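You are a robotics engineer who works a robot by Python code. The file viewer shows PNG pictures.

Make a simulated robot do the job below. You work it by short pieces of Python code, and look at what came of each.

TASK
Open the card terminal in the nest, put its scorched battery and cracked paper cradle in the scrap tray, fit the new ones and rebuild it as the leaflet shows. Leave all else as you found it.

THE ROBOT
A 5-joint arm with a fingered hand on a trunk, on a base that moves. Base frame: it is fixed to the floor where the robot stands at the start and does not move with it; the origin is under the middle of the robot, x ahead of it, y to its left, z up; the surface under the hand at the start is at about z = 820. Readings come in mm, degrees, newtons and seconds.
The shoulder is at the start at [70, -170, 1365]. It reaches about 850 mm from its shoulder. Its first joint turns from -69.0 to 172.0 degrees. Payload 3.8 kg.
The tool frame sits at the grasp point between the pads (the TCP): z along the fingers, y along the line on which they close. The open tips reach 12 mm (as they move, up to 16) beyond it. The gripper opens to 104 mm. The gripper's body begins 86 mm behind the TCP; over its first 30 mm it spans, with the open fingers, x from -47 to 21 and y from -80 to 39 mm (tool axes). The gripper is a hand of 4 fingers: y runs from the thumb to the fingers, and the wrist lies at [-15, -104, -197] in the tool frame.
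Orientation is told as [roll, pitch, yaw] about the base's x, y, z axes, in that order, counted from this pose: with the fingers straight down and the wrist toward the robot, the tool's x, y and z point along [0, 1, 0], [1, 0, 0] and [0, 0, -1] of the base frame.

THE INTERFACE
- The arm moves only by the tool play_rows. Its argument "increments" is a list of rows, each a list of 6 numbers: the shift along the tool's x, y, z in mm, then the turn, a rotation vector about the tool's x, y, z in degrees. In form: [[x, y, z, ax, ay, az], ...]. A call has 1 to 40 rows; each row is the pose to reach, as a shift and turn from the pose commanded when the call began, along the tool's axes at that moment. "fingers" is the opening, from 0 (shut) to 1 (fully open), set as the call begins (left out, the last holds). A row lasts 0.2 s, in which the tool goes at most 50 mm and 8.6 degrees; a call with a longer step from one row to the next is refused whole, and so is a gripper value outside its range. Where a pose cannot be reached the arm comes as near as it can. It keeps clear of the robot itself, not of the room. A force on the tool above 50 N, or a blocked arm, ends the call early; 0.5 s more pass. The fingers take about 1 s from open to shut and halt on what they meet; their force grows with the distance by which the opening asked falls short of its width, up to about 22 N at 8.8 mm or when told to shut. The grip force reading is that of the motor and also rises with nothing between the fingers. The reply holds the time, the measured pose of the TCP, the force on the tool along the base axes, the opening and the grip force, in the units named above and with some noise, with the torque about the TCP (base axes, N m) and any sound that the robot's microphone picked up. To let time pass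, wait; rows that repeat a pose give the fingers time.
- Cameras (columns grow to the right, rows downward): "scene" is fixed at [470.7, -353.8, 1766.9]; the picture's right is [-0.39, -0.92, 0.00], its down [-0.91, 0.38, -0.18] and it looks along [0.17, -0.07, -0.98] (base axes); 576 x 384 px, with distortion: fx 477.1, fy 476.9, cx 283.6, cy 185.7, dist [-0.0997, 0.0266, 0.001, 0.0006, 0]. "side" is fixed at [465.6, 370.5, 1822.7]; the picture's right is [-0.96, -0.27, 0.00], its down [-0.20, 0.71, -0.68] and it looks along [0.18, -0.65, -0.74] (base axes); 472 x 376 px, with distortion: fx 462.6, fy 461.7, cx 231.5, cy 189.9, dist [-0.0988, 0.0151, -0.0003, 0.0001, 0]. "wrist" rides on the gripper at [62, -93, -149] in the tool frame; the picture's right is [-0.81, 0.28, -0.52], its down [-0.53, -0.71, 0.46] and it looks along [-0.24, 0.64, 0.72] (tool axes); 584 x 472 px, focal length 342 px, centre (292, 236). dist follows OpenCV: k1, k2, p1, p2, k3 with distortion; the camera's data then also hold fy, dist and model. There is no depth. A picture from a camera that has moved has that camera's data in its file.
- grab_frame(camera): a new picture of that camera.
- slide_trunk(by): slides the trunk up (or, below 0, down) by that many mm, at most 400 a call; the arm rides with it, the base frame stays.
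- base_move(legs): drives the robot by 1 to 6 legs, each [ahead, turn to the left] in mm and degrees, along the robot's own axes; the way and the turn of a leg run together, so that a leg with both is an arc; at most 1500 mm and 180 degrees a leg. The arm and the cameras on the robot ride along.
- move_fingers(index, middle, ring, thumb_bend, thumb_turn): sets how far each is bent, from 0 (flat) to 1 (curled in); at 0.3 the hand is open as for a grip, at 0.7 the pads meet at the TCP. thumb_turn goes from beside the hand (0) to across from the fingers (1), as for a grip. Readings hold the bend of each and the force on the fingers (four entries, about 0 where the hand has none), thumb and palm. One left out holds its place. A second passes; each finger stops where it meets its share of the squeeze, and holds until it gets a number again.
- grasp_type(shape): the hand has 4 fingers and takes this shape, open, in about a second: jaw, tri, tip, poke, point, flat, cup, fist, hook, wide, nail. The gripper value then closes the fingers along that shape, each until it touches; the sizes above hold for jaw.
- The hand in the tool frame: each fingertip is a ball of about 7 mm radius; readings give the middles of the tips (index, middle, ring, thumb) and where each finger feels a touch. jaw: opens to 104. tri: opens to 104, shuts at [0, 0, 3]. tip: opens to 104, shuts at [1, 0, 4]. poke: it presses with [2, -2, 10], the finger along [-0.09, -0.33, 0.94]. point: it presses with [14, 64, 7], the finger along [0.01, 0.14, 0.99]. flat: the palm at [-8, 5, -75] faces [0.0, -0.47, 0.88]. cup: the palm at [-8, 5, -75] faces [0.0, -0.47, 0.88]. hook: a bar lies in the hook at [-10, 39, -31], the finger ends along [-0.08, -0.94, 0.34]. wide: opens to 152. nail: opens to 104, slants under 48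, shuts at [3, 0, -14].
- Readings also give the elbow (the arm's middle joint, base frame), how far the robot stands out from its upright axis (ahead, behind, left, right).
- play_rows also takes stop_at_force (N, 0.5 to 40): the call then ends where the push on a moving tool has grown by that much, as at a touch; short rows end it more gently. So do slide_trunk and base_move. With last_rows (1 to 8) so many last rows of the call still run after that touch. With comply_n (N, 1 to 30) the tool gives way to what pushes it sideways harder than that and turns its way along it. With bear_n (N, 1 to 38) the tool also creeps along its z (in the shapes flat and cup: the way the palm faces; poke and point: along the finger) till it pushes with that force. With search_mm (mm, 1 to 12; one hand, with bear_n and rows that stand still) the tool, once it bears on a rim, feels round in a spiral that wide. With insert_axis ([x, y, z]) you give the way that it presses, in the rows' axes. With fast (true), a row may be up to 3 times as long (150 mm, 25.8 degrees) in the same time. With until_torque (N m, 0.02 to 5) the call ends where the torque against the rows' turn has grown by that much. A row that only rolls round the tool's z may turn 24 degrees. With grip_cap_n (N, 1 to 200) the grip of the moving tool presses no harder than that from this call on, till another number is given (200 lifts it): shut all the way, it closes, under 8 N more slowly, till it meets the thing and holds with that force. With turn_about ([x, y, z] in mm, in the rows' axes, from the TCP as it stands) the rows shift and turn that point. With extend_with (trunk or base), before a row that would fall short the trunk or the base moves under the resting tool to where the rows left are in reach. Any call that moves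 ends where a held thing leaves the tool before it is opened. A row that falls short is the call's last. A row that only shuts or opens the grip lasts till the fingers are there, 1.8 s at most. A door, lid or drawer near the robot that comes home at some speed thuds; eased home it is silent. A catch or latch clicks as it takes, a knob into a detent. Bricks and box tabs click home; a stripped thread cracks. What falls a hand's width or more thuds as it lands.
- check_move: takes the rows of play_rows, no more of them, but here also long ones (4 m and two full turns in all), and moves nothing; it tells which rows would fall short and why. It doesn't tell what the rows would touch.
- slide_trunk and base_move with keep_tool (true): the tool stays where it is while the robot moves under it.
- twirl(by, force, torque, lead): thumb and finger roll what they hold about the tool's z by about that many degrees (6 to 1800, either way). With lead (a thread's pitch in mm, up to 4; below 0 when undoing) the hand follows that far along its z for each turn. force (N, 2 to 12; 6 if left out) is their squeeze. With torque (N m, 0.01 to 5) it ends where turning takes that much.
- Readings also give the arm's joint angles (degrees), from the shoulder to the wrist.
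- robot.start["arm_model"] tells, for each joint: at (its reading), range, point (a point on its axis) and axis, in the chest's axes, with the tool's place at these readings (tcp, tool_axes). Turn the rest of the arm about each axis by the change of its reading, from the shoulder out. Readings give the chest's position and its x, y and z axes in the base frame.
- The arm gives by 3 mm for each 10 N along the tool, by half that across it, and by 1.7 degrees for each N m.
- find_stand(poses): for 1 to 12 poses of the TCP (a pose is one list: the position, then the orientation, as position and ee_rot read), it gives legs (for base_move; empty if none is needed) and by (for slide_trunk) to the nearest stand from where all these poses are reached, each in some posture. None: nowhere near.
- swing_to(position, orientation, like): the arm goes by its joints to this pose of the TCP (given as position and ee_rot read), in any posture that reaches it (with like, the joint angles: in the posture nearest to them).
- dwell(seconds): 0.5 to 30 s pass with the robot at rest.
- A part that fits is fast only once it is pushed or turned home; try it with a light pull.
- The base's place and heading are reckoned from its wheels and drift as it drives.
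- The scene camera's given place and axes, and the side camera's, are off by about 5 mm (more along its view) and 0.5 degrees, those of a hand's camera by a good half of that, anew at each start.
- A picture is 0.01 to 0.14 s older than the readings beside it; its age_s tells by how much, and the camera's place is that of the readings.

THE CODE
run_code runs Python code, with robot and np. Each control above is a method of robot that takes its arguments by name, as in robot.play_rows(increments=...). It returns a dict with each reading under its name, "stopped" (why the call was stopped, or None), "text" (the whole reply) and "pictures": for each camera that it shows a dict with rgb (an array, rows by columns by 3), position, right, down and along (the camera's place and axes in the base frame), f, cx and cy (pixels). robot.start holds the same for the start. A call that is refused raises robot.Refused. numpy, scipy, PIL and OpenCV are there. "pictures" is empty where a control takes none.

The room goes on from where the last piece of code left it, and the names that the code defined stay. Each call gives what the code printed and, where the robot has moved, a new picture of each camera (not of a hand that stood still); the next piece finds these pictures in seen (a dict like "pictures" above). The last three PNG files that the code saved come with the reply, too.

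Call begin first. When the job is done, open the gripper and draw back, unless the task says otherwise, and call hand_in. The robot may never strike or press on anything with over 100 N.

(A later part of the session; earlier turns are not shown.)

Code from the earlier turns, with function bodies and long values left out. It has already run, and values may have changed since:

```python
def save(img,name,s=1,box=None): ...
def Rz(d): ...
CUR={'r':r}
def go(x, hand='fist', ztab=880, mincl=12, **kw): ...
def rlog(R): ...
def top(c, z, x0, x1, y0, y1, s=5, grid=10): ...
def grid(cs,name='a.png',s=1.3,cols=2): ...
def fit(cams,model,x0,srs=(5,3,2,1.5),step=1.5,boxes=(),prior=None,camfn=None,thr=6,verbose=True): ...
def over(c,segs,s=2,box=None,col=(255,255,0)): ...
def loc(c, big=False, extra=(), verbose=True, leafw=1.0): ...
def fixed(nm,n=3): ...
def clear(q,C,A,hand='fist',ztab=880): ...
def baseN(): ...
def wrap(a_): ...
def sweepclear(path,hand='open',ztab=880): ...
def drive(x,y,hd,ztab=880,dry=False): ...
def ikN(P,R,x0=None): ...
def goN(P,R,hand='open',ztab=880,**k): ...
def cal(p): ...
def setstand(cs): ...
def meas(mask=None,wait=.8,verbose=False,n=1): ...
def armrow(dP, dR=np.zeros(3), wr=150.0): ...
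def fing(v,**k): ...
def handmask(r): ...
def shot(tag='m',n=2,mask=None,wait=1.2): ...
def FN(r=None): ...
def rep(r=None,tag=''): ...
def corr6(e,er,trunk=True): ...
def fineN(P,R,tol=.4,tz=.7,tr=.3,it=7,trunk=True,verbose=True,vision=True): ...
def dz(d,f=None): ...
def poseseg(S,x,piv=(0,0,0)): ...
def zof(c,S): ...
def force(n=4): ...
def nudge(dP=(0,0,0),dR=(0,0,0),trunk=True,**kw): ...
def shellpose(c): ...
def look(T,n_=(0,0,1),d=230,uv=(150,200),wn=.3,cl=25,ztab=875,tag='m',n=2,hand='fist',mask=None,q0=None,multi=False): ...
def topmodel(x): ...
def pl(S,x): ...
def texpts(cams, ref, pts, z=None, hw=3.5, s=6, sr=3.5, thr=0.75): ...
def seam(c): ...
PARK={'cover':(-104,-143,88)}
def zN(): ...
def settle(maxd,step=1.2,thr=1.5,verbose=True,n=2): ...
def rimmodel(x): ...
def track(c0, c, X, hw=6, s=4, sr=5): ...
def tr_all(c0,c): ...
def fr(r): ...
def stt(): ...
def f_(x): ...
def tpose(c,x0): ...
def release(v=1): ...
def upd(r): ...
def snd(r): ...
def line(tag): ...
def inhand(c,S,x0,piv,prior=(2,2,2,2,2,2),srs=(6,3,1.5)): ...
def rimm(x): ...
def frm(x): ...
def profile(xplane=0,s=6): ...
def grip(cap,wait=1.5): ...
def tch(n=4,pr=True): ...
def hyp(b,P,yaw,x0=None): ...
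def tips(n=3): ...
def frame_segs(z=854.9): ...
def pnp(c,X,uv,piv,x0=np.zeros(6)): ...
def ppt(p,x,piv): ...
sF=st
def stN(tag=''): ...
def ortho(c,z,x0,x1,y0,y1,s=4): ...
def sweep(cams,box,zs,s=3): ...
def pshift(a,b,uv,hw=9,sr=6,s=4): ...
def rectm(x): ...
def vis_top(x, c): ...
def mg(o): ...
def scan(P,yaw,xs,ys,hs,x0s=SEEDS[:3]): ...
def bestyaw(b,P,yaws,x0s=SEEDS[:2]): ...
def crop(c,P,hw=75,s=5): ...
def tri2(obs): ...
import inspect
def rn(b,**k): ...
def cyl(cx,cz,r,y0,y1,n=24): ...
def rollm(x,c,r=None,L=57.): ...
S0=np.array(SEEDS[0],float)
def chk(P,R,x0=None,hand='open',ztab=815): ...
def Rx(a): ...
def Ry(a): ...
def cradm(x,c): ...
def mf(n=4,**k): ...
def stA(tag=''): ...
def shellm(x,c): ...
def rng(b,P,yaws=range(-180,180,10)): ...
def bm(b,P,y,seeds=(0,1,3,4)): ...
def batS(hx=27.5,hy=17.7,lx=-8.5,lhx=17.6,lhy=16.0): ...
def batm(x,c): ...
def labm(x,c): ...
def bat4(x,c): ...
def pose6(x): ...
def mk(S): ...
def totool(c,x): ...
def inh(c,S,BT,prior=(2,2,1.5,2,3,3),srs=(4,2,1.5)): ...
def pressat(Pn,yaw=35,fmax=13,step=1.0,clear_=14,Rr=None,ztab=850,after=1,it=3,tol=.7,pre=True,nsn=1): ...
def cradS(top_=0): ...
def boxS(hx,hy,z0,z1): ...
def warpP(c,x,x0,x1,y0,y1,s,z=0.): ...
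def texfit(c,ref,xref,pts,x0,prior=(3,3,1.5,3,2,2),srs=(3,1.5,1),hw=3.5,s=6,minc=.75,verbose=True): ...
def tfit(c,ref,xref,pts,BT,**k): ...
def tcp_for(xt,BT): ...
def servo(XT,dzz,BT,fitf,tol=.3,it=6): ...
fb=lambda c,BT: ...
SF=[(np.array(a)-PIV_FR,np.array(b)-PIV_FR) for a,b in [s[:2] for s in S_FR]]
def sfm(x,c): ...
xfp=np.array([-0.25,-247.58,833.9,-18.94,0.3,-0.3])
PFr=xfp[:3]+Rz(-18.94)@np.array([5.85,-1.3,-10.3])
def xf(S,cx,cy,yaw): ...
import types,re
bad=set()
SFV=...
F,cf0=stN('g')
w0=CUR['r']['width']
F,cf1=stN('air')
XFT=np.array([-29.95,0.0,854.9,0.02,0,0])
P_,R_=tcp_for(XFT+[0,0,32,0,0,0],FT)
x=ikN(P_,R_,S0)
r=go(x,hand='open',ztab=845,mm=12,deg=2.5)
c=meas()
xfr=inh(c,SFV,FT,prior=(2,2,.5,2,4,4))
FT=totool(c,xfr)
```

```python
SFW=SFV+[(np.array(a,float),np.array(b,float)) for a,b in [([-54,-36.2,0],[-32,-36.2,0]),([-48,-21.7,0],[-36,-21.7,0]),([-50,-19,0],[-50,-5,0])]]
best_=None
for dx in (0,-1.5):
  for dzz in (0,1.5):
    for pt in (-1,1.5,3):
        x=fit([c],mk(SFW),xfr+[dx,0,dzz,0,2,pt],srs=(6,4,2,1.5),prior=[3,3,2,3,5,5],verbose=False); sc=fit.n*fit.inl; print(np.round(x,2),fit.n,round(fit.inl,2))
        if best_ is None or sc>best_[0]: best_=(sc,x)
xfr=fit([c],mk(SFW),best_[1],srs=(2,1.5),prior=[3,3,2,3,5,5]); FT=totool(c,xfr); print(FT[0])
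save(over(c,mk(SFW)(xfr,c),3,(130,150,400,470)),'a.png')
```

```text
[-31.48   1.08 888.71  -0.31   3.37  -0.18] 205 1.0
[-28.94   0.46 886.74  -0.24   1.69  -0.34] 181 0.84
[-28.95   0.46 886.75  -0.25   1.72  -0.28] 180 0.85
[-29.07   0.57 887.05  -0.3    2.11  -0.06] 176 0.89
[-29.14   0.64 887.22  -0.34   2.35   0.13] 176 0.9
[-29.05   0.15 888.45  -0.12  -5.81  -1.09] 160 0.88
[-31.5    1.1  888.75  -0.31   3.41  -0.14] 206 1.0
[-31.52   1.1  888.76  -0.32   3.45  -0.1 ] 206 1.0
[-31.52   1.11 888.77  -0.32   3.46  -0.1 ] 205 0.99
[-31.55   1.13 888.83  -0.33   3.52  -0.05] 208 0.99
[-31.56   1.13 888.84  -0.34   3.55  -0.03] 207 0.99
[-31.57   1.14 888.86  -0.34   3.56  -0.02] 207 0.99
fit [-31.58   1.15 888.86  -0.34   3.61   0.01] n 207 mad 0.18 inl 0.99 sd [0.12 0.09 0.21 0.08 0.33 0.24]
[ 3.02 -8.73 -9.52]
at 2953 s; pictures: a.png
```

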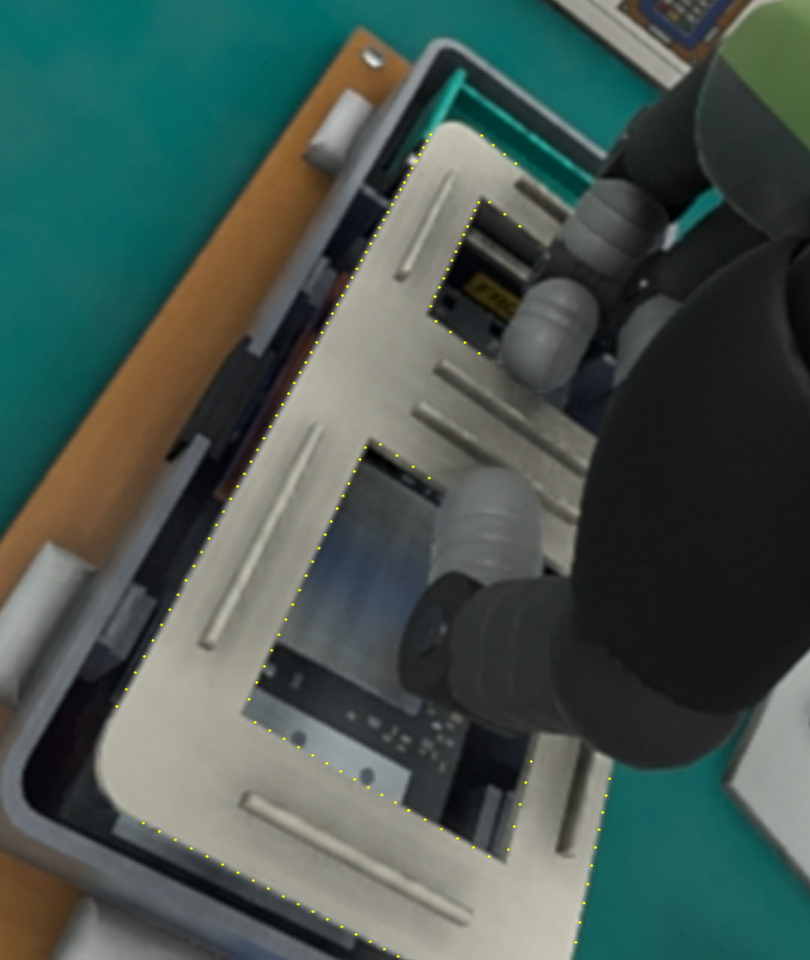

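```python
ff=lambda c,BT: inh(c,SFW,BT,prior=(1,1,.5,1,1.5,1.5),srs=(3,2,1.5))
x=ff(cf1,FT); print(totool(cf1,x)[0], np.degrees(rlog(totool(cf1,x)[1]@FT[1].T)))
XFT=np.array([-29.85,-0.03,854.9,0.02,0,0])
print(chk(*tcp_for(XFT,FT)))
c,xfr=servo(XFT,20,FT,ff,tol=.4); FT=totool(c,xfr)
c,xfr=servo(XFT,8,FT,ff,tol=.25); FT=totool(c,xfr)
xs=fit([c],shellm,[0,0,0],srs=(2,1.5))
save(over(c,mk(SFW)(xfr,c),3,(130,150,400,470)),'a.png')
```

```text
fit [  -1.92 -245.34  842.91  -20.6     3.56    0.9 ] n 210 mad 0.10 inl 0.99 sd [0.06 0.08 0.14 0.06 0.23 0.17]
[ 2.98 -8.63 -9.39] [-0.25 -0.2  -0.19]
([-42.4, 54.2, 96.3, -27.7, 69.0, 1399.4], 11.7, [18.7, 'table'])
fine 6 err [0.15 0.22 0.5 ] [ 0.05 -0.03  0.27]
fit [-29.72  -0.27 875.43   1.25  -0.48   0.48] n 210 mad 0.14 inl 0.94 sd [0.09 0.07 0.14 0.07 0.23 0.2 ]
   in hand [ 2.62 -8.75 -9.52] err [ 0.13 -0.24 20.53  1.23 -0.48  0.48]
fine 4 err [0.16 0.15 0.03] [ 0.02  0.11 -0.18]
fit [-29.79   0.34 862.69  -0.63   0.46  -0.64] n 210 mad 0.17 inl 0.98 sd [0.08 0.07 0.13 0.07 0.23 0.18]
   in hand [ 2.82 -8.88 -9.28] err [ 0.06  0.37  7.79 -0.65  0.46 -0.64]
fit [ 0.23 -0.36  0.12] n 331 mad 0.14 inl 0.98 sd [0.03 0.03 0.02]
at 2974 s; pictures: scene, wrist, side, a.png
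```

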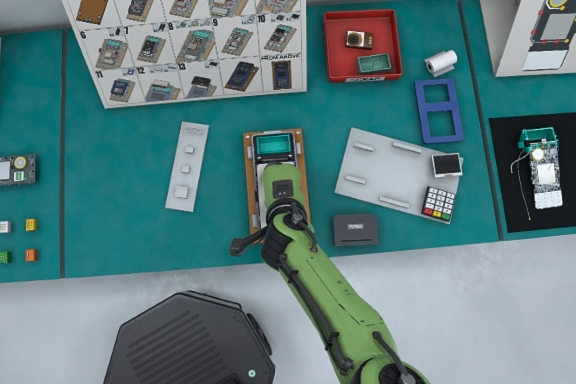

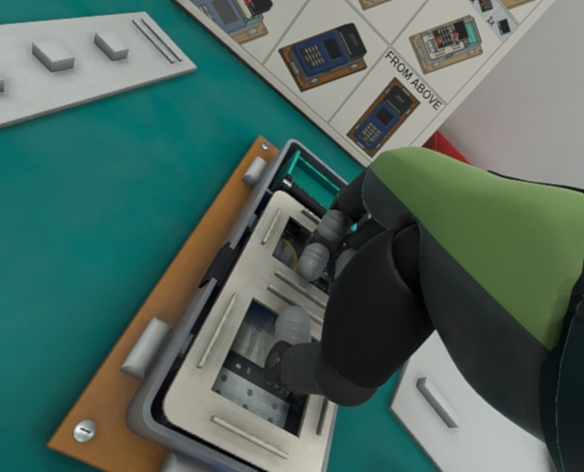

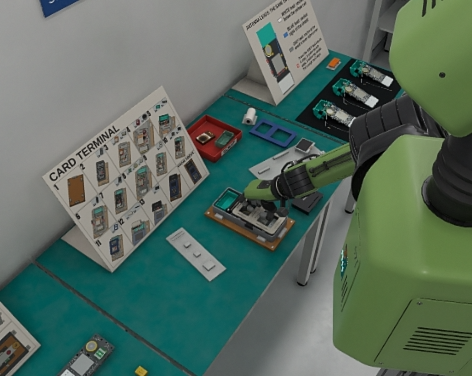

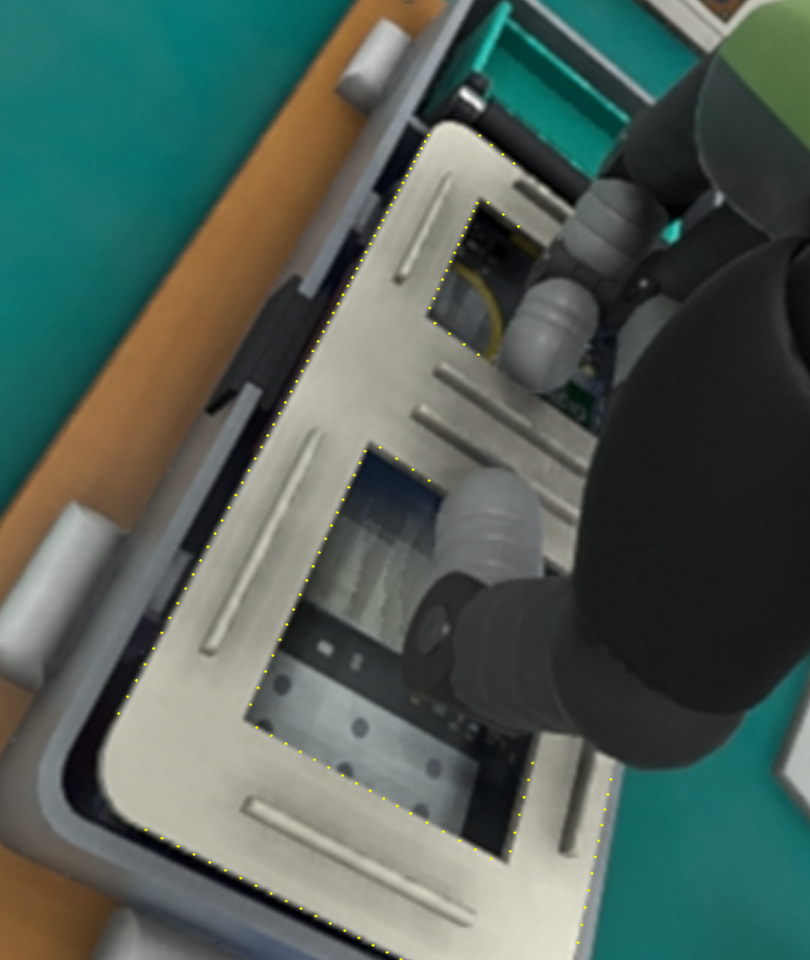

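```python
L=[]
for i in range(5):
    c=meas(); x=inh(c,SFW,FT,prior=(1,1,.5,1,1.5,1.5),srs=(3,2,1.5)); xs=fit([c],shellm,[0,0,0],srs=(2,1.5),verbose=False); L.append(np.r_[x,xs]); print(CUR['r']['finger forces'],CUR['r']['fingertips'][0],CUR['r']['fingertips'][3])
print(np.round(np.mean(L,0),2),np.round(np.std(L,0),2))
```

```text
fit [-29.79   0.29 862.61  -0.62   0.41  -0.69] n 211 mad 0.17 inl 0.98 sd [0.08 0.07 0.13 0.07 0.23 0.18]
[5.1, 0.1, 0.1, 0.0, 11.4, 0.0] [2.7, 16.0, -13.9] [2.6, -18.0, -15.3]
fit [-29.76   0.28 862.64  -0.62   0.42  -0.68] n 209 mad 0.16 inl 0.98 sd [0.08 0.07 0.13 0.07 0.22 0.18]
[5.1, 0.1, 0.0, 0.0, 11.4, 0.1] [2.7, 16.0, -13.9] [2.6, -18.0, -15.3]
fit [-29.78   0.26 862.92  -2.42  -0.27  -0.15] n 177 mad 0.16 inl 0.89 sd [0.12 0.08 0.16 0.08 0.26 0.19]
[5.7, 0.0, 0.0, 0.0, 14.9, 0.0] [2.5, 16.4, -13.2] [3.3, -16.6, -14.9]
fit [-29.82   0.26 862.92  -2.41  -0.33  -0.21] n 177 mad 0.17 inl 0.86 sd [0.11 0.09 0.17 0.08 0.29 0.22]
[5.7, 0.1, 0.0, 0.1, 15.0, 0.1] [2.5, 16.4, -13.2] [3.3, -16.6, -14.9]
fit [-29.81   0.26 862.95  -2.42  -0.27  -0.15] n 179 mad 0.17 inl 0.87 sd [0.13 0.08 0.17 0.08 0.27 0.2 ]
[5.7, 0.1, 0.0, 0.1, 15.0, 0.1] [2.5, 16.4, -13.2] [3.3, -16.6, -14.9]
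[-29.79   0.27 862.81  -1.7   -0.01  -0.38   0.25  -0.36   0.12] [0.02 0.01 0.15 0.88 0.35 0.25 0.01 0.   0.  ]
at 2978 s; pictures: scene, wrist, side
```

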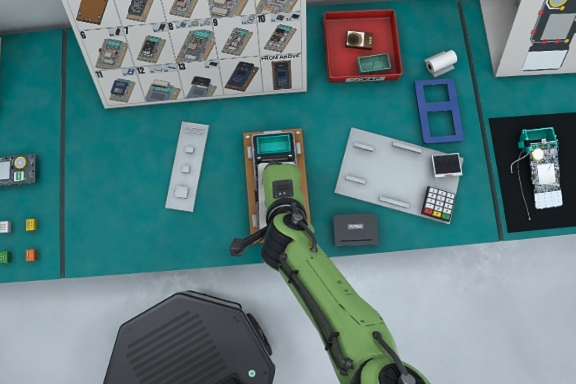

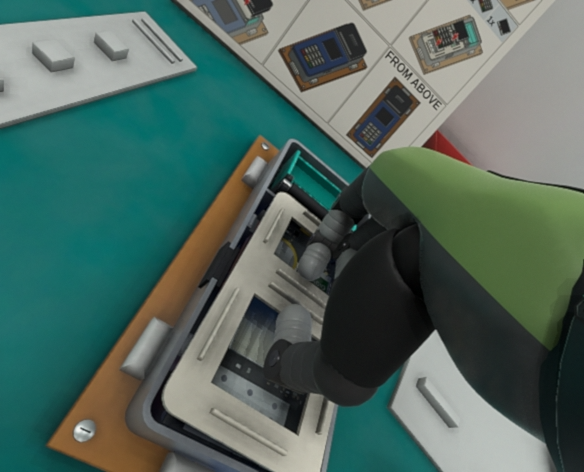

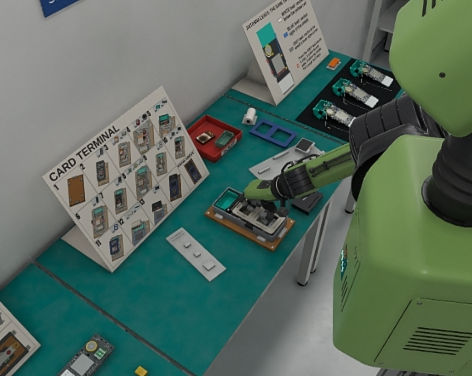

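```python
r=fing(0,grip_cap_n=4.5)
FT=totool(c,x)
for i in range(6):
    c=meas(); x=inh(c,SFW,FT,prior=(1,1,.5,1.5,1.5,1.5),srs=(5,3,2,1.5)); FT=totool(c,x); print('   ',CUR['r']['finger forces'],CUR['r']['finger_force'],CUR['r']['fingertips'][0],CUR['r']['fingertips'][3])
```

```text
fit [-29.59   0.44 862.81  -2.41   0.67   1.  ] n 210 mad 0.18 inl 0.95 sd [0.1  0.07 0.14 0.07 0.24 0.18]
    [5.6, 0.1, 0.0, 0.0, 13.8, 0.1] 4.6 [3.0, 15.9, -13.5] [2.6, -17.4, -14.7]
fit [-29.6    0.46 862.81  -2.42   0.79   1.08] n 210 mad 0.16 inl 0.95 sd [0.09 0.07 0.14 0.07 0.23 0.17]
    [5.4, 0.1, 0.1, 0.1, 13.8, 0.2] 5.0 [3.0, 15.9, -13.5] [2.6, -17.4, -14.7]
fit [-29.61   0.47 862.84  -2.42   0.8    1.1 ] n 210 mad 0.15 inl 0.95 sd [0.09 0.07 0.14 0.07 0.23 0.17]
    [5.6, 0.1, 0.0, 0.0, 13.8, 0.0] 4.3 [3.0, 15.9, -13.5] [2.6, -17.4, -14.7]
fit [-29.58   0.48 862.84  -2.42   0.79   1.08] n 210 mad 0.16 inl 0.95 sd [0.09 0.07 0.14 0.07 0.24 0.18]
    [5.5, 0.1, 0.1, 0.0, 13.8, 0.1] 4.5 [3.0, 15.9, -13.5] [2.6, -17.4, -14.7]
fit [-29.48   0.44 862.95  -2.22   0.77   0.42] n 209 mad 0.15 inl 0.97 sd [0.09 0.07 0.14 0.07 0.23 0.18]
    [5.8, 0.0, 0.0, 0.0, 13.9, 0.0] 4.8 [3.0, 15.9, -13.5] [2.6, -17.4, -14.7]
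fit [-29.48   0.44 862.96  -2.21   0.75   0.4 ] n 209 mad 0.15 inl 0.97 sd [0.09 0.07 0.14 0.07 0.23 0.17]
    [5.8, 0.1, 0.1, 0.0, 14.0, 0.0] 4.4 [3.0, 15.9, -13.5] [2.6, -17.4, -14.7]
at 2983 s; pictures: scene, wrist, side
```

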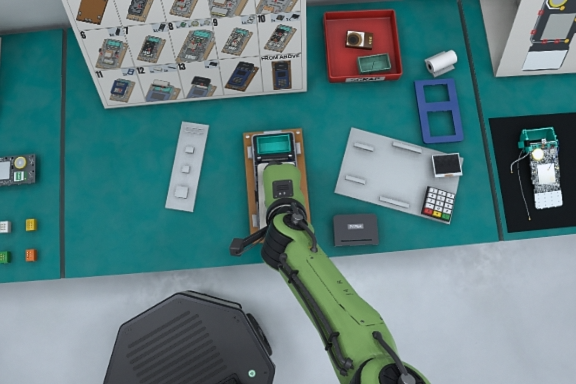

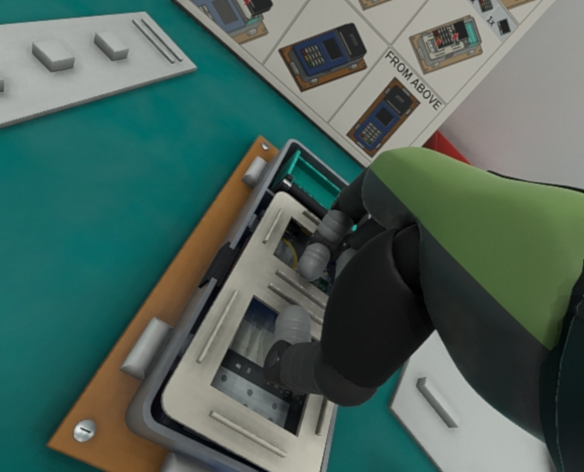

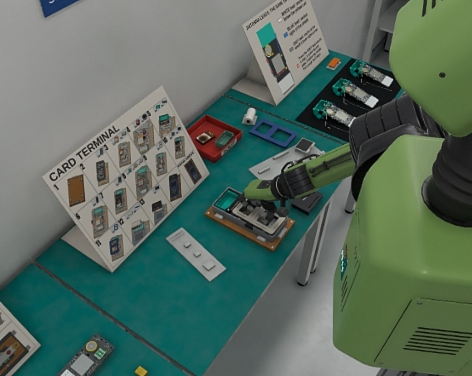

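```python
ff=lambda c,BT: inh(c,SFW,BT,prior=(1,1,.5,1.5,1.5,1.5),srs=(5,3,2,1.5))
def seat(xs,dx,z,dy=0): return np.r_[xs[:2]+(Rz(xs[2])@[dx,dy,0])[:2],z,xs[2],0,0]
XFT=seat(xs,-30.05,854.9); print(XFT)
for k in range(3):
    c,xfr=servo(XFT,6,FT,ff,tol=.22); FT=totool(c,xfr); xs=fit([c],shellm,xs,srs=(2,1.5)); XFT=seat(xs,-30.05,854.9); e=xfr-XFT
    if np.abs(e[:2]).max()<.3 and abs(e[3])<.25 and np.abs(e[4:]).max()<.6: break
print('err',np.round(e,2))
```

```text
[-29.81  -0.42 854.9    0.11   0.     0.  ]
fine 6 err [ 0.26 -0.07  0.02] [-0.1  -0.03  0.07]
fit [-29.57  -0.5  860.91   0.2   -0.2    0.  ] n 209 mad 0.17 inl 0.97 sd [0.09 0.07 0.14 0.07 0.24 0.18]
   in hand [ 2.92 -8.58 -9.55] err [ 0.24 -0.08  6.01  0.09 -0.2   0.  ]
fit [ 0.48 -0.27  0.07] n 311 mad 0.13 inl 1.00 sd [0.03 0.03 0.03]
err [-0.   -0.19  6.01  0.13 -0.2   0.  ]
at 2994 s; pictures: scene, wrist, side
```

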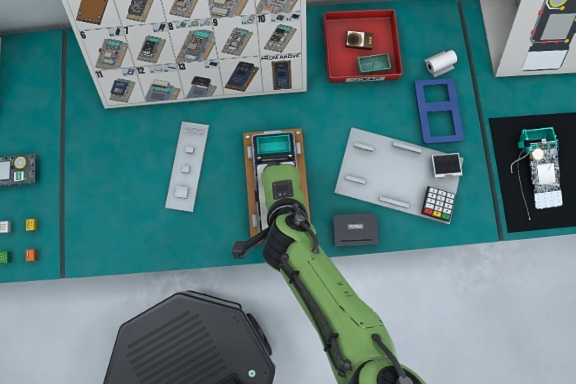

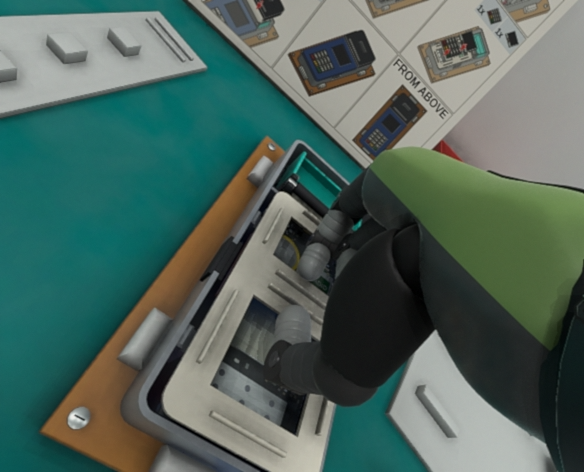

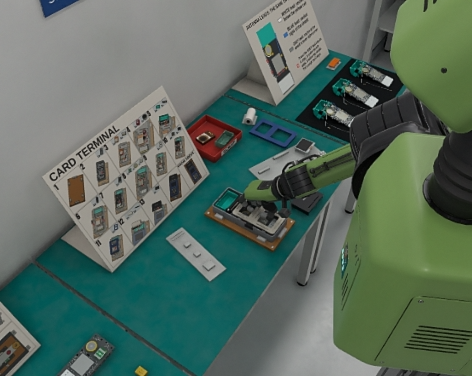

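```python
F=settle(9,1.0,1.2)
F,c=stN('dn'); xfr=inh(c,SFW,FT,prior=(1,1,1,1.5,3,3),srs=(5,3,2,1.5)); xs=fit([c],shellm,xs,srs=(2,1.5)); print('err',np.round(xfr-seat(xs,-30.05,854.9),2))
save(over(c,mk(SFW)(xfr,c),3,(130,150,400,470)),'a.png')
```

```text
NOTE {'heard': 'snap'}
settle 850.6:0.4 850.4:0.2 848.5:-0.2 848.6:-0.3 847.9:-0.6 847.4:-0.9 846.4:2.9 F [0.05 0.33 2.85 0.   0.02 0.01]
dn z 846.4 F [0.3 0.9 2.8] M [0.02 0.01 0.02] ff [7.1, 0.0, 0.0, 0.0, 18.0, 0.0] w 18.4 gf 4.4
    P [-20.8  -3.6 846.2] touch [[-9.0, -2.9, 854.6], [-35.0, -1.4, 853.4]] tips [[-5.7, 1.3, 859.9], [-38.9, -1.0, 860.0]]
fit [-29.22  -0.55 854.96   0.04  -0.03  -0.02] n 211 mad 0.15 inl 1.00 sd [0.11 0.09 0.19 0.07 0.31 0.22]
fit [ 0.81 -0.75 -0.01] n 335 mad 0.17 inl 1.00 sd [0.05 0.03 0.02]
err [ 0.01  0.2   0.06  0.05 -0.03 -0.02]
at 3003 s; pictures: scene, wrist, side, a.png
```

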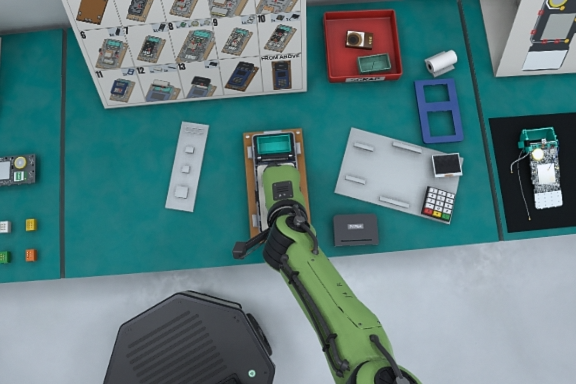

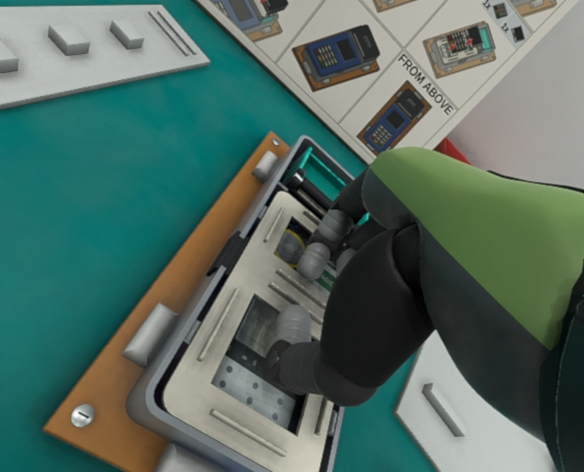

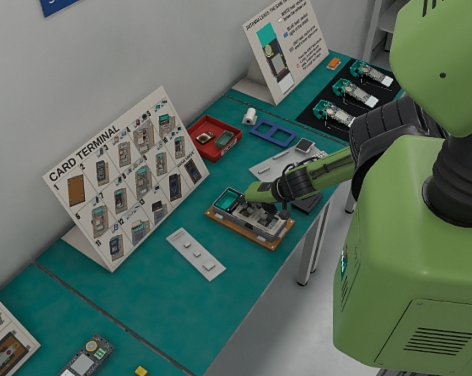

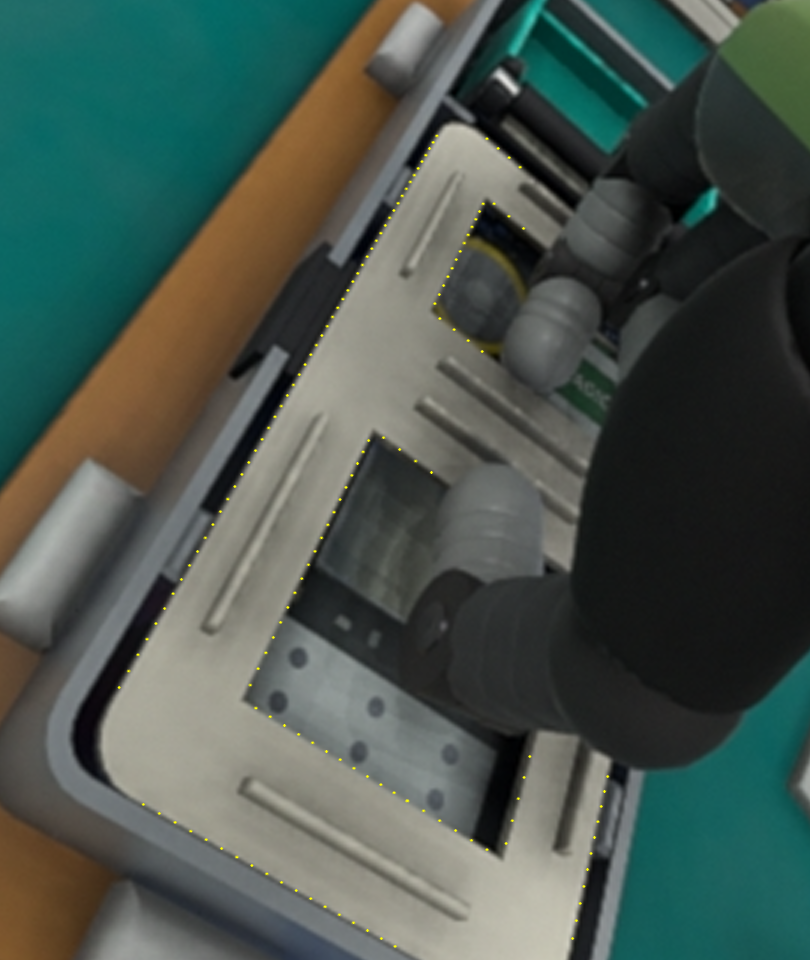

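```python
release(0.30); F=sF('open')
for d in (2,3,6,35): dz(d); F=sF('up',1)
upd(robot.grasp_type(shape='fist'))
FV=[]
for T,n_,d,uv in [((-20,0,855),(-0.1,0,1),180,(150,200)),((0,0,855),(-0.1,0.5,1),180,(150,200))]:
    c=look(T,n_,d,uv=uv,ztab=880,wn=.5); c=loc(c); FV.append(c)
    xs=fit([c],shellm,[0,0,0],srs=(3,2,1.5)); xfr=fit([c],mk(SF),seat(xs,-30.05,854.9),srs=(3,2,1.5),prior=[3,3,1,3,1,1])
DP=[]
for T,n_,d,uv in [((10,-341,837),(-0.2,0.2,1),180,(150,220))]:
    c=look(T,n_,d,uv=uv,ztab=870,wn=.5); c=loc(c); DP.append(c)
grid([PARK['display']['c_seat'],PARK['display']['c']]+FV[:1]+DP,'a.png',1.5)
save(np.hstack([top(FV[0],857.4,-100,45,-45,45,6,10),top(FV[1],857.4,-100,45,-45,45,6,10)]),'b.png')
save(top(DP[0],836.8,-25,45,-380,-300,9,10),'c.png')
```

```text
released w 31.2 [0.0, 0.0, 0.0, 0.1, 0.0, 0.0] []
open z 845.6 F [-0.  -0.1 -0.3] M [ 0.03 -0.    0.  ] ff [0.0, 0.1, 0.1, 0.0, 0.1, 0.1] w 31.2 gf 0.0
up z 847.5 F [ 0.1 -0.3  0.5] M [ 0.   -0.01  0.04] ff [0.1, 0.0, 0.0, 0.1, 0.0, 0.1] w 31.2 gf 0.1
up z 850.7 F [0.7 0.1 0.7] M [ 0.    0.02 -0.02] ff [0.0, 0.1, 0.1, 0.0, 0.1, 0.0] w 31.2 gf 0.0
up z 855.5 F [ 1.   0.6 -0.1] M [ 0.02 -0.02 -0.01] ff [0.0, 0.0, 0.0, 0.0, 0.0, 0.0] w 31.2 gf 0.1
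up z 891.3 F [-0.2 -0.1 -0.4] M [-0.03  0.    0.01] ff [0.0, 0.0, 0.0, 0.0, 0.0, 0.1] w 31.2 gf 0.0
look [ -53.2    80.58   94.07   -7.17   30.58 1391.62] [-1.48 -0.29  2.49 18.93  4.59  5.81] [21.1, 'table']
loc [-0.61  0.97 -0.11 -0.01  0.05  0.02] edges 268 mad 0.08 leaf 88 mad 0.06 sd [0.12 0.07 0.11]
fit [18.12 -0.44  0.  ] n 424 mad 0.18 inl 0.94 sd [0.06 0.02 0.03]
fit [-12.29  -0.36 854.07   0.17   0.6    0.91] n 287 mad 0.20 inl 0.78 sd [0.08 0.04 0.17 0.07 0.28 0.16]
look [ -61.74   99.48  111.19  -45.13   44.54 1351.41] [-3.03  1.48 10.59 23.65  7.11  1.91] [23.4, 'table']
loc [-0.    0.92  0.3   0.02  0.02 -0.04] edges 229 mad 0.12 leaf 40 mad 0.06 sd [0.16 0.1  0.09]
fit [ 0.13 -0.59  0.03] n 392 mad 0.17 inl 0.97 sd [0.27 0.02 0.03]
fit [-29.47  -0.66 854.54   0.05  -0.07  -0.03] n 290 mad 0.10 inl 0.96 sd [0.07 0.03 0.15 0.06 0.21 0.1 ]
look [ -44.99   69.95   69.9   -22.94  -15.38 1382.87] [-13.87  37.64  38.81   9.1  -20.6   13.53] [21.1, 'table']
loc [-0.12  1.05 -0.11  0.01  0.    0.02] edges 109 mad 0.10 leaf 0 mad 0.00 sd [0.14 0.16 0.13]
at 3028 s; pictures: scene, wrist, side, a.png, b.png, c.png
```

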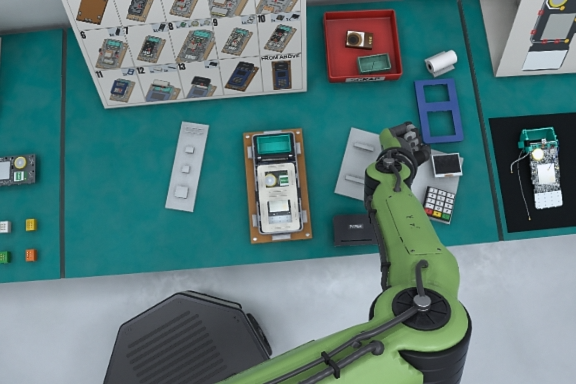

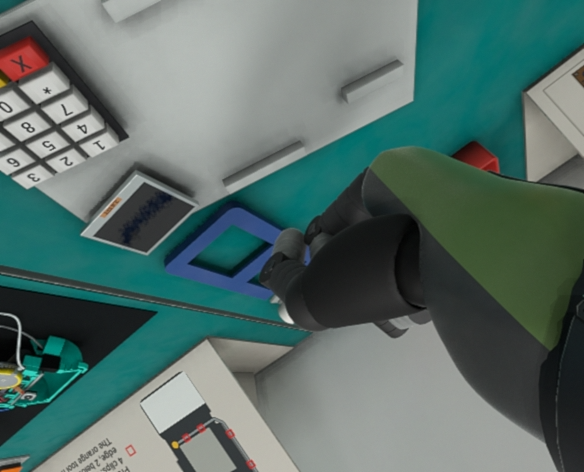

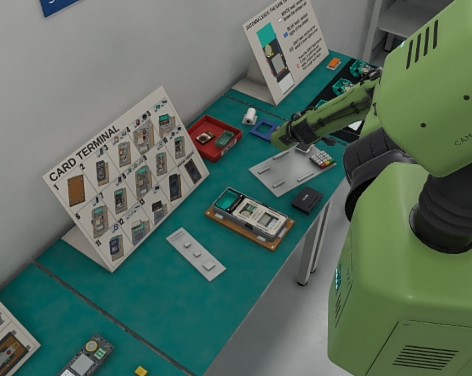

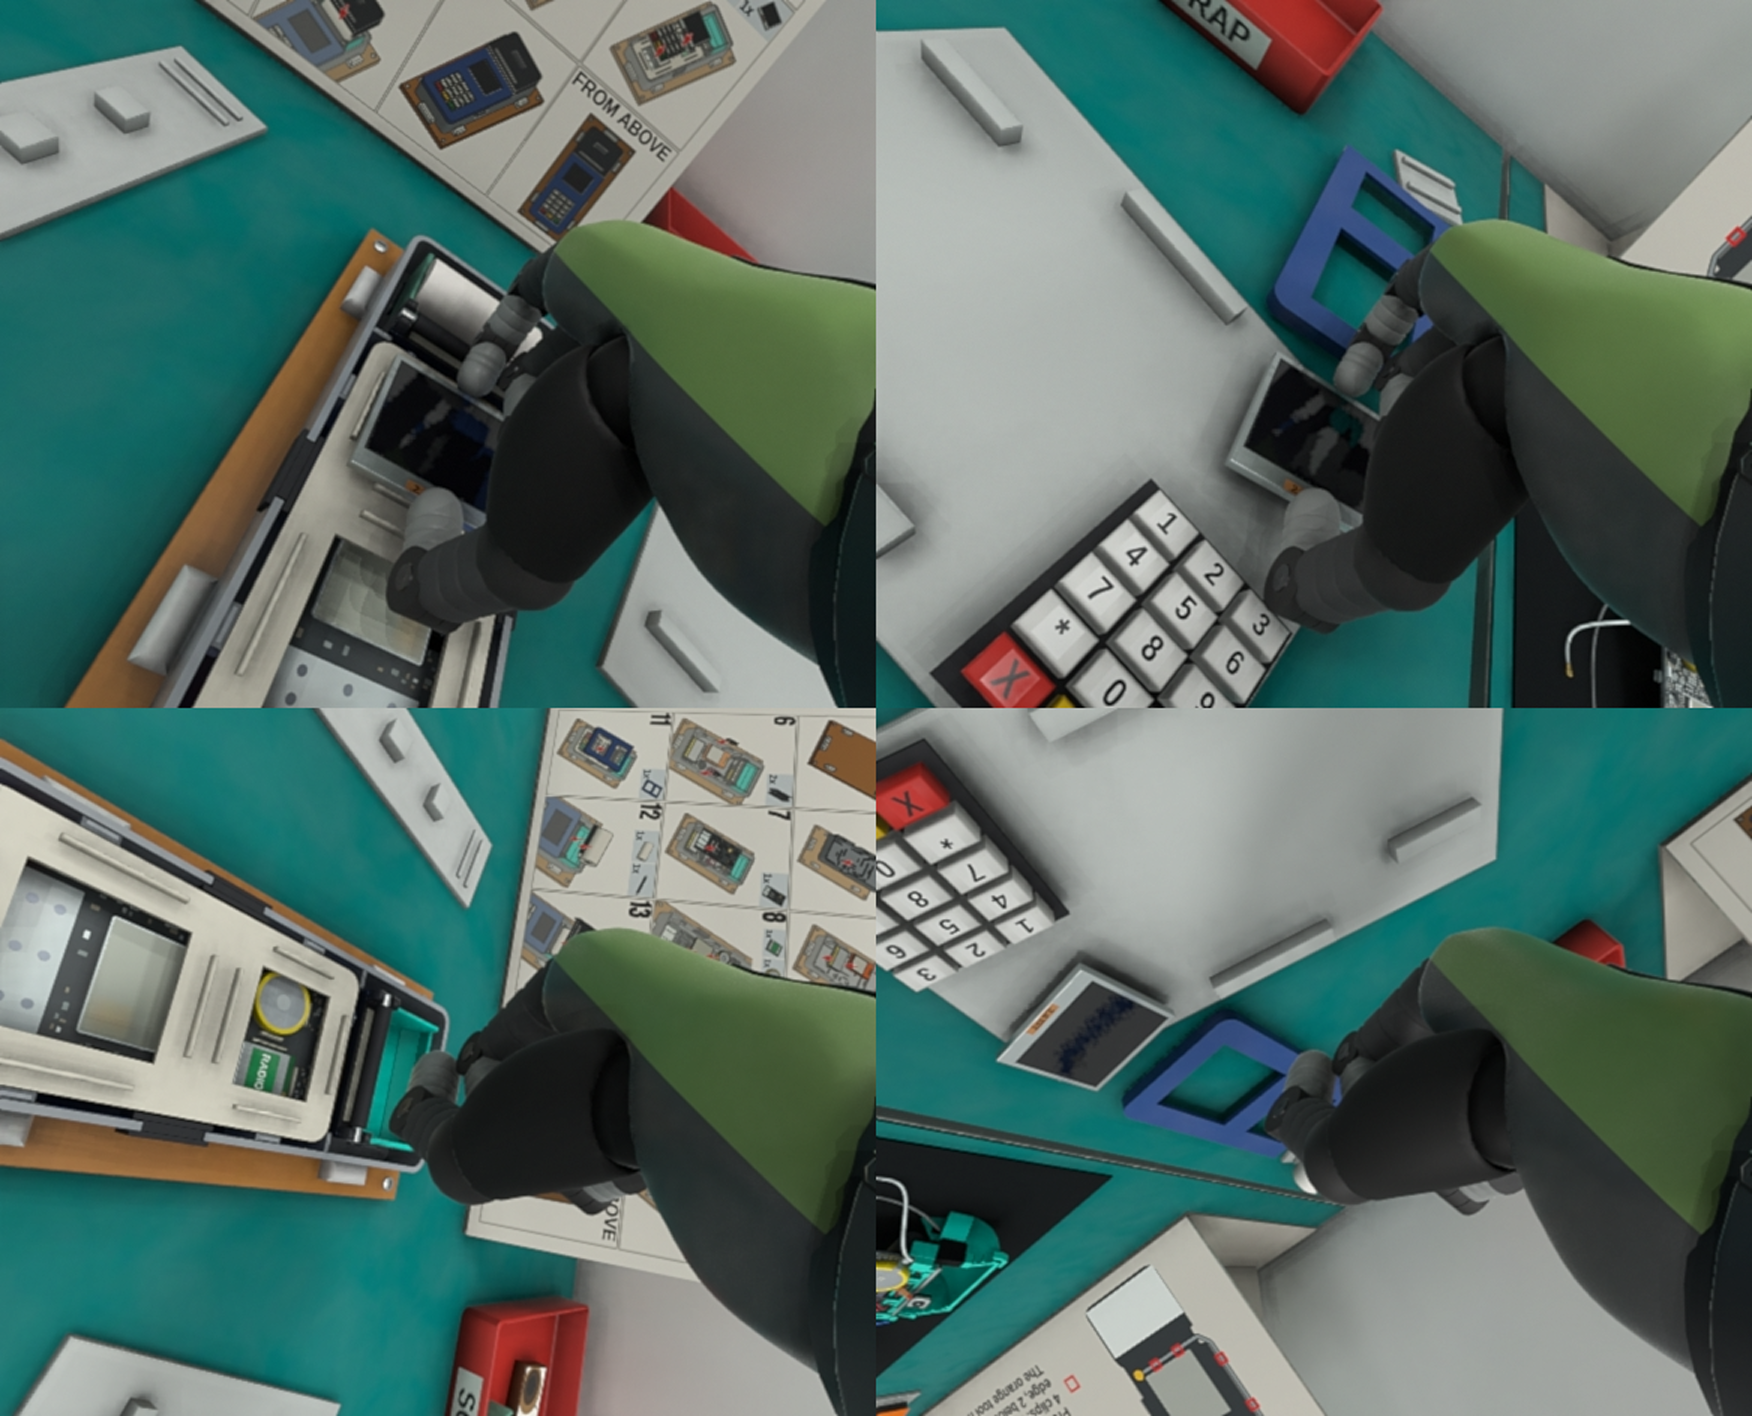

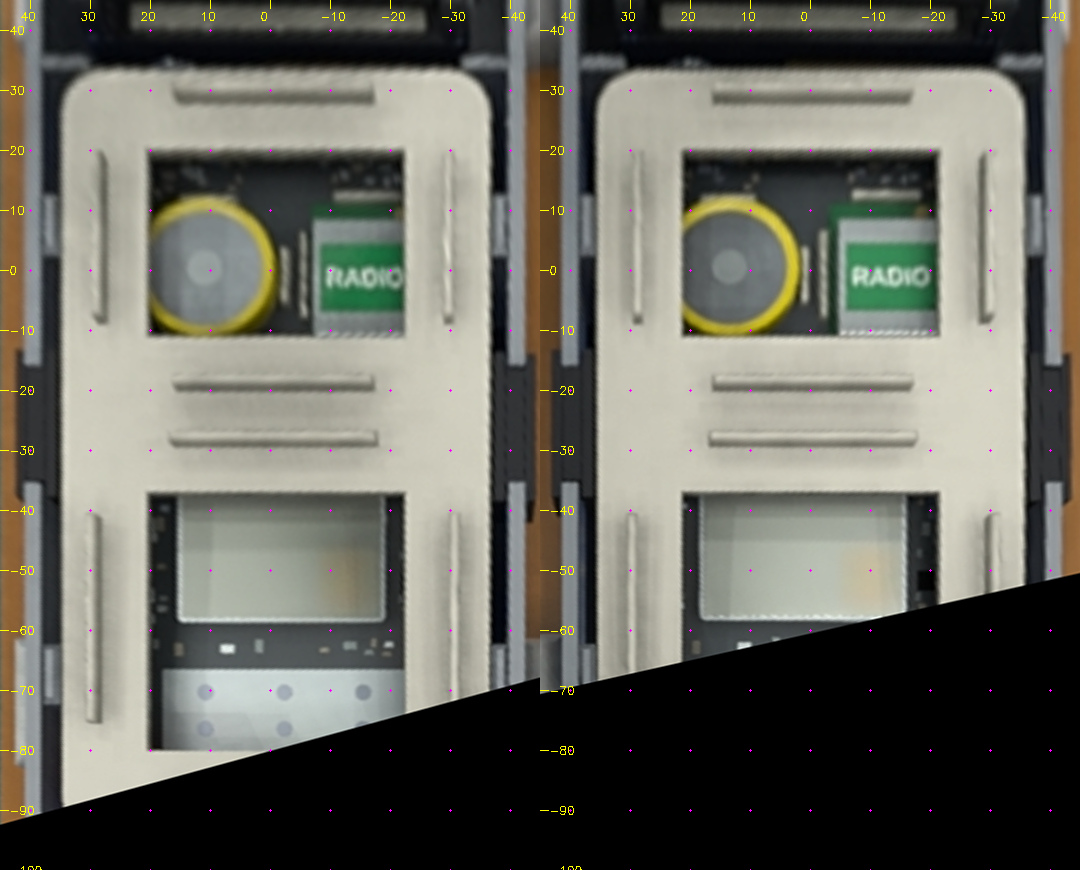

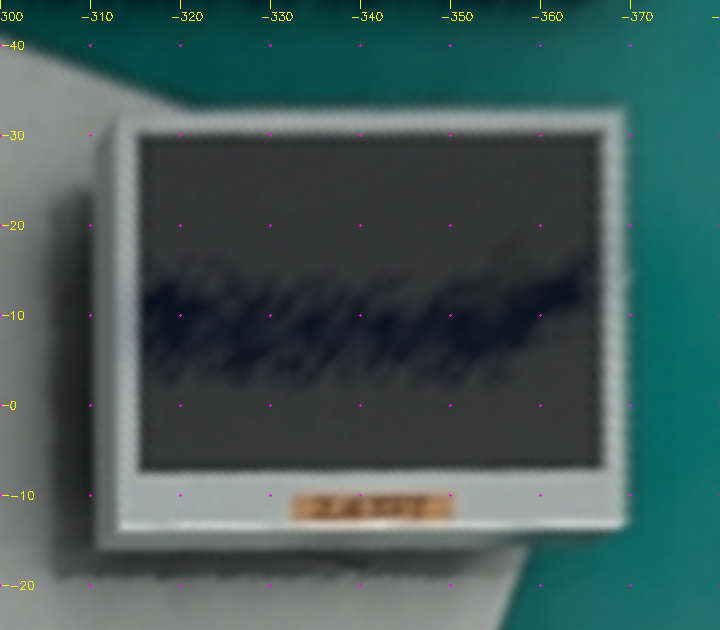

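```python
import inspect
def short(v):
    if isinstance(v,dict): return {k:(short(x)) for k,x in v.items()} if 'rgb' not in v else 'CAM P=%s'%np.round(v['P'],1)
    if isinstance(v,(tuple,list)): return [short(x) for x in v][:8]
    if isinstance(v,np.ndarray): return np.round(v,2).tolist() if v.size<20 else v.shape
    return v
for k,v in PARK.items(): print(k,short(v))
c=DP[0]
save('a',DP[0]['rgb']) if False else None
```

```text
cover [[-103.79, -143.16, 834.46], [[-1.0, 0.04, 0.0], [0.04, 1.0, 0.01], [-0.0, 0.01, -1.0]]]
top [[87.5, -345.76, 832.19], [[-1.0, 0.0, 0.0], [0.0, 1.0, 0.0], [-0.0, 0.0, -1.0]]]
keypad {'P': [-66.52, -312.85, 845.43], 'R': [[-0.94, 0.34, 0.0], [0.34, 0.94, -0.0], [-0.0, 0.0, -1.0]], 'c': 'CAM P=[ -66.5 -312.9  845.4]', 'seat': [-58.54, 0.4, 868.52], 'c_open': 'CAM P=[ -66.4 -312.9  845.1]'}
display {'seat': [4.2, -2.2, 851.5], 'c_seat': 'CAM P=[  4.2  -2.4 852.8]', 'P': [8.86, -342.9, 828.41], 'R': [[0.0, 1.0, 0.01], [1.0, -0.0, -0.01], [-0.01, 0.01, -1.0]], 'c': 'CAM P=[   8.9 -342.9  828.4]', 'c_up': 'CAM P=[   8.4 -342.4  885.2]'}
frame {'P': [6.86, -250.92, 825.05], 'R': [[0.35, 0.94, -0.01], [0.94, -0.35, 0.0], [-0.0, -0.01, -1.0]], 'c': 'CAM P=[   6.9 -250.9  825. ]', 'x': [30.14, -247.44, -20.56, 0.51, -0.21, -18.91]}
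board {'seat': [-39.75, -1.23, 840.26], 'seatR': [[-0.0, 1.0, 0.0], [1.0, 0.0, 0.0], [0.0, 0.0, -1.0]], 'c_seat': 'CAM P=[-39.7  -1.2 840.3]', 'P': [18.67, -164.25, 828.42], 'R': [[0.35, 0.94, 0.0], [0.94, -0.35, -0.0], [-0.0, 0.0, -1.0]], 'c': 'CAM P=[  18.7 -164.2  828.4]', 'c_up': 'CAM P=[  18.6 -163.9  886.3]'}
roll {'seat_fit': [77.6, 0.82, 848.82, 0.06, 13.94, 57.66], 'seat': [78.1, 1.4, 864.2], 'R': [[-1.0, 0.0, 0.0], [0.0, 1.0, 0.03], [0.0, 0.03, -1.0]], 'c_seat': 'CAM P=[ 78.1   1.4 864.2]', 'c_air': 'CAM P=[ 78.5   0.6 908.8]', 'P': [231.44, -363.86, 853.02], 'Rp': [[-0.93, -0.36, -0.01], [-0.36, 0.93, 0.03], [-0.01, 0.03, -1.0]], 'c_park': 'CAM P=[ 231.4 -363.9  853. ]'}
at 3028 s; pictures: none, as the robot has not moved
```

```python
grid([DP[0],PARK['display']['c_seat'],PARK['display']['c'],PARK['display']['c_up']],'a.png',1.4)
print([np.round(c['P'],0) for c in FV]); grid(FV[:4],'b.png',1.4)
save(top(DP[0],836.8,-30,50,-385,-300,8),'c.png')
```

```text
[array([ 44., -36., 907.]), array([ 56., -23., 922.])]
at 3028 s; pictures: a.png, b.png, c.png
```

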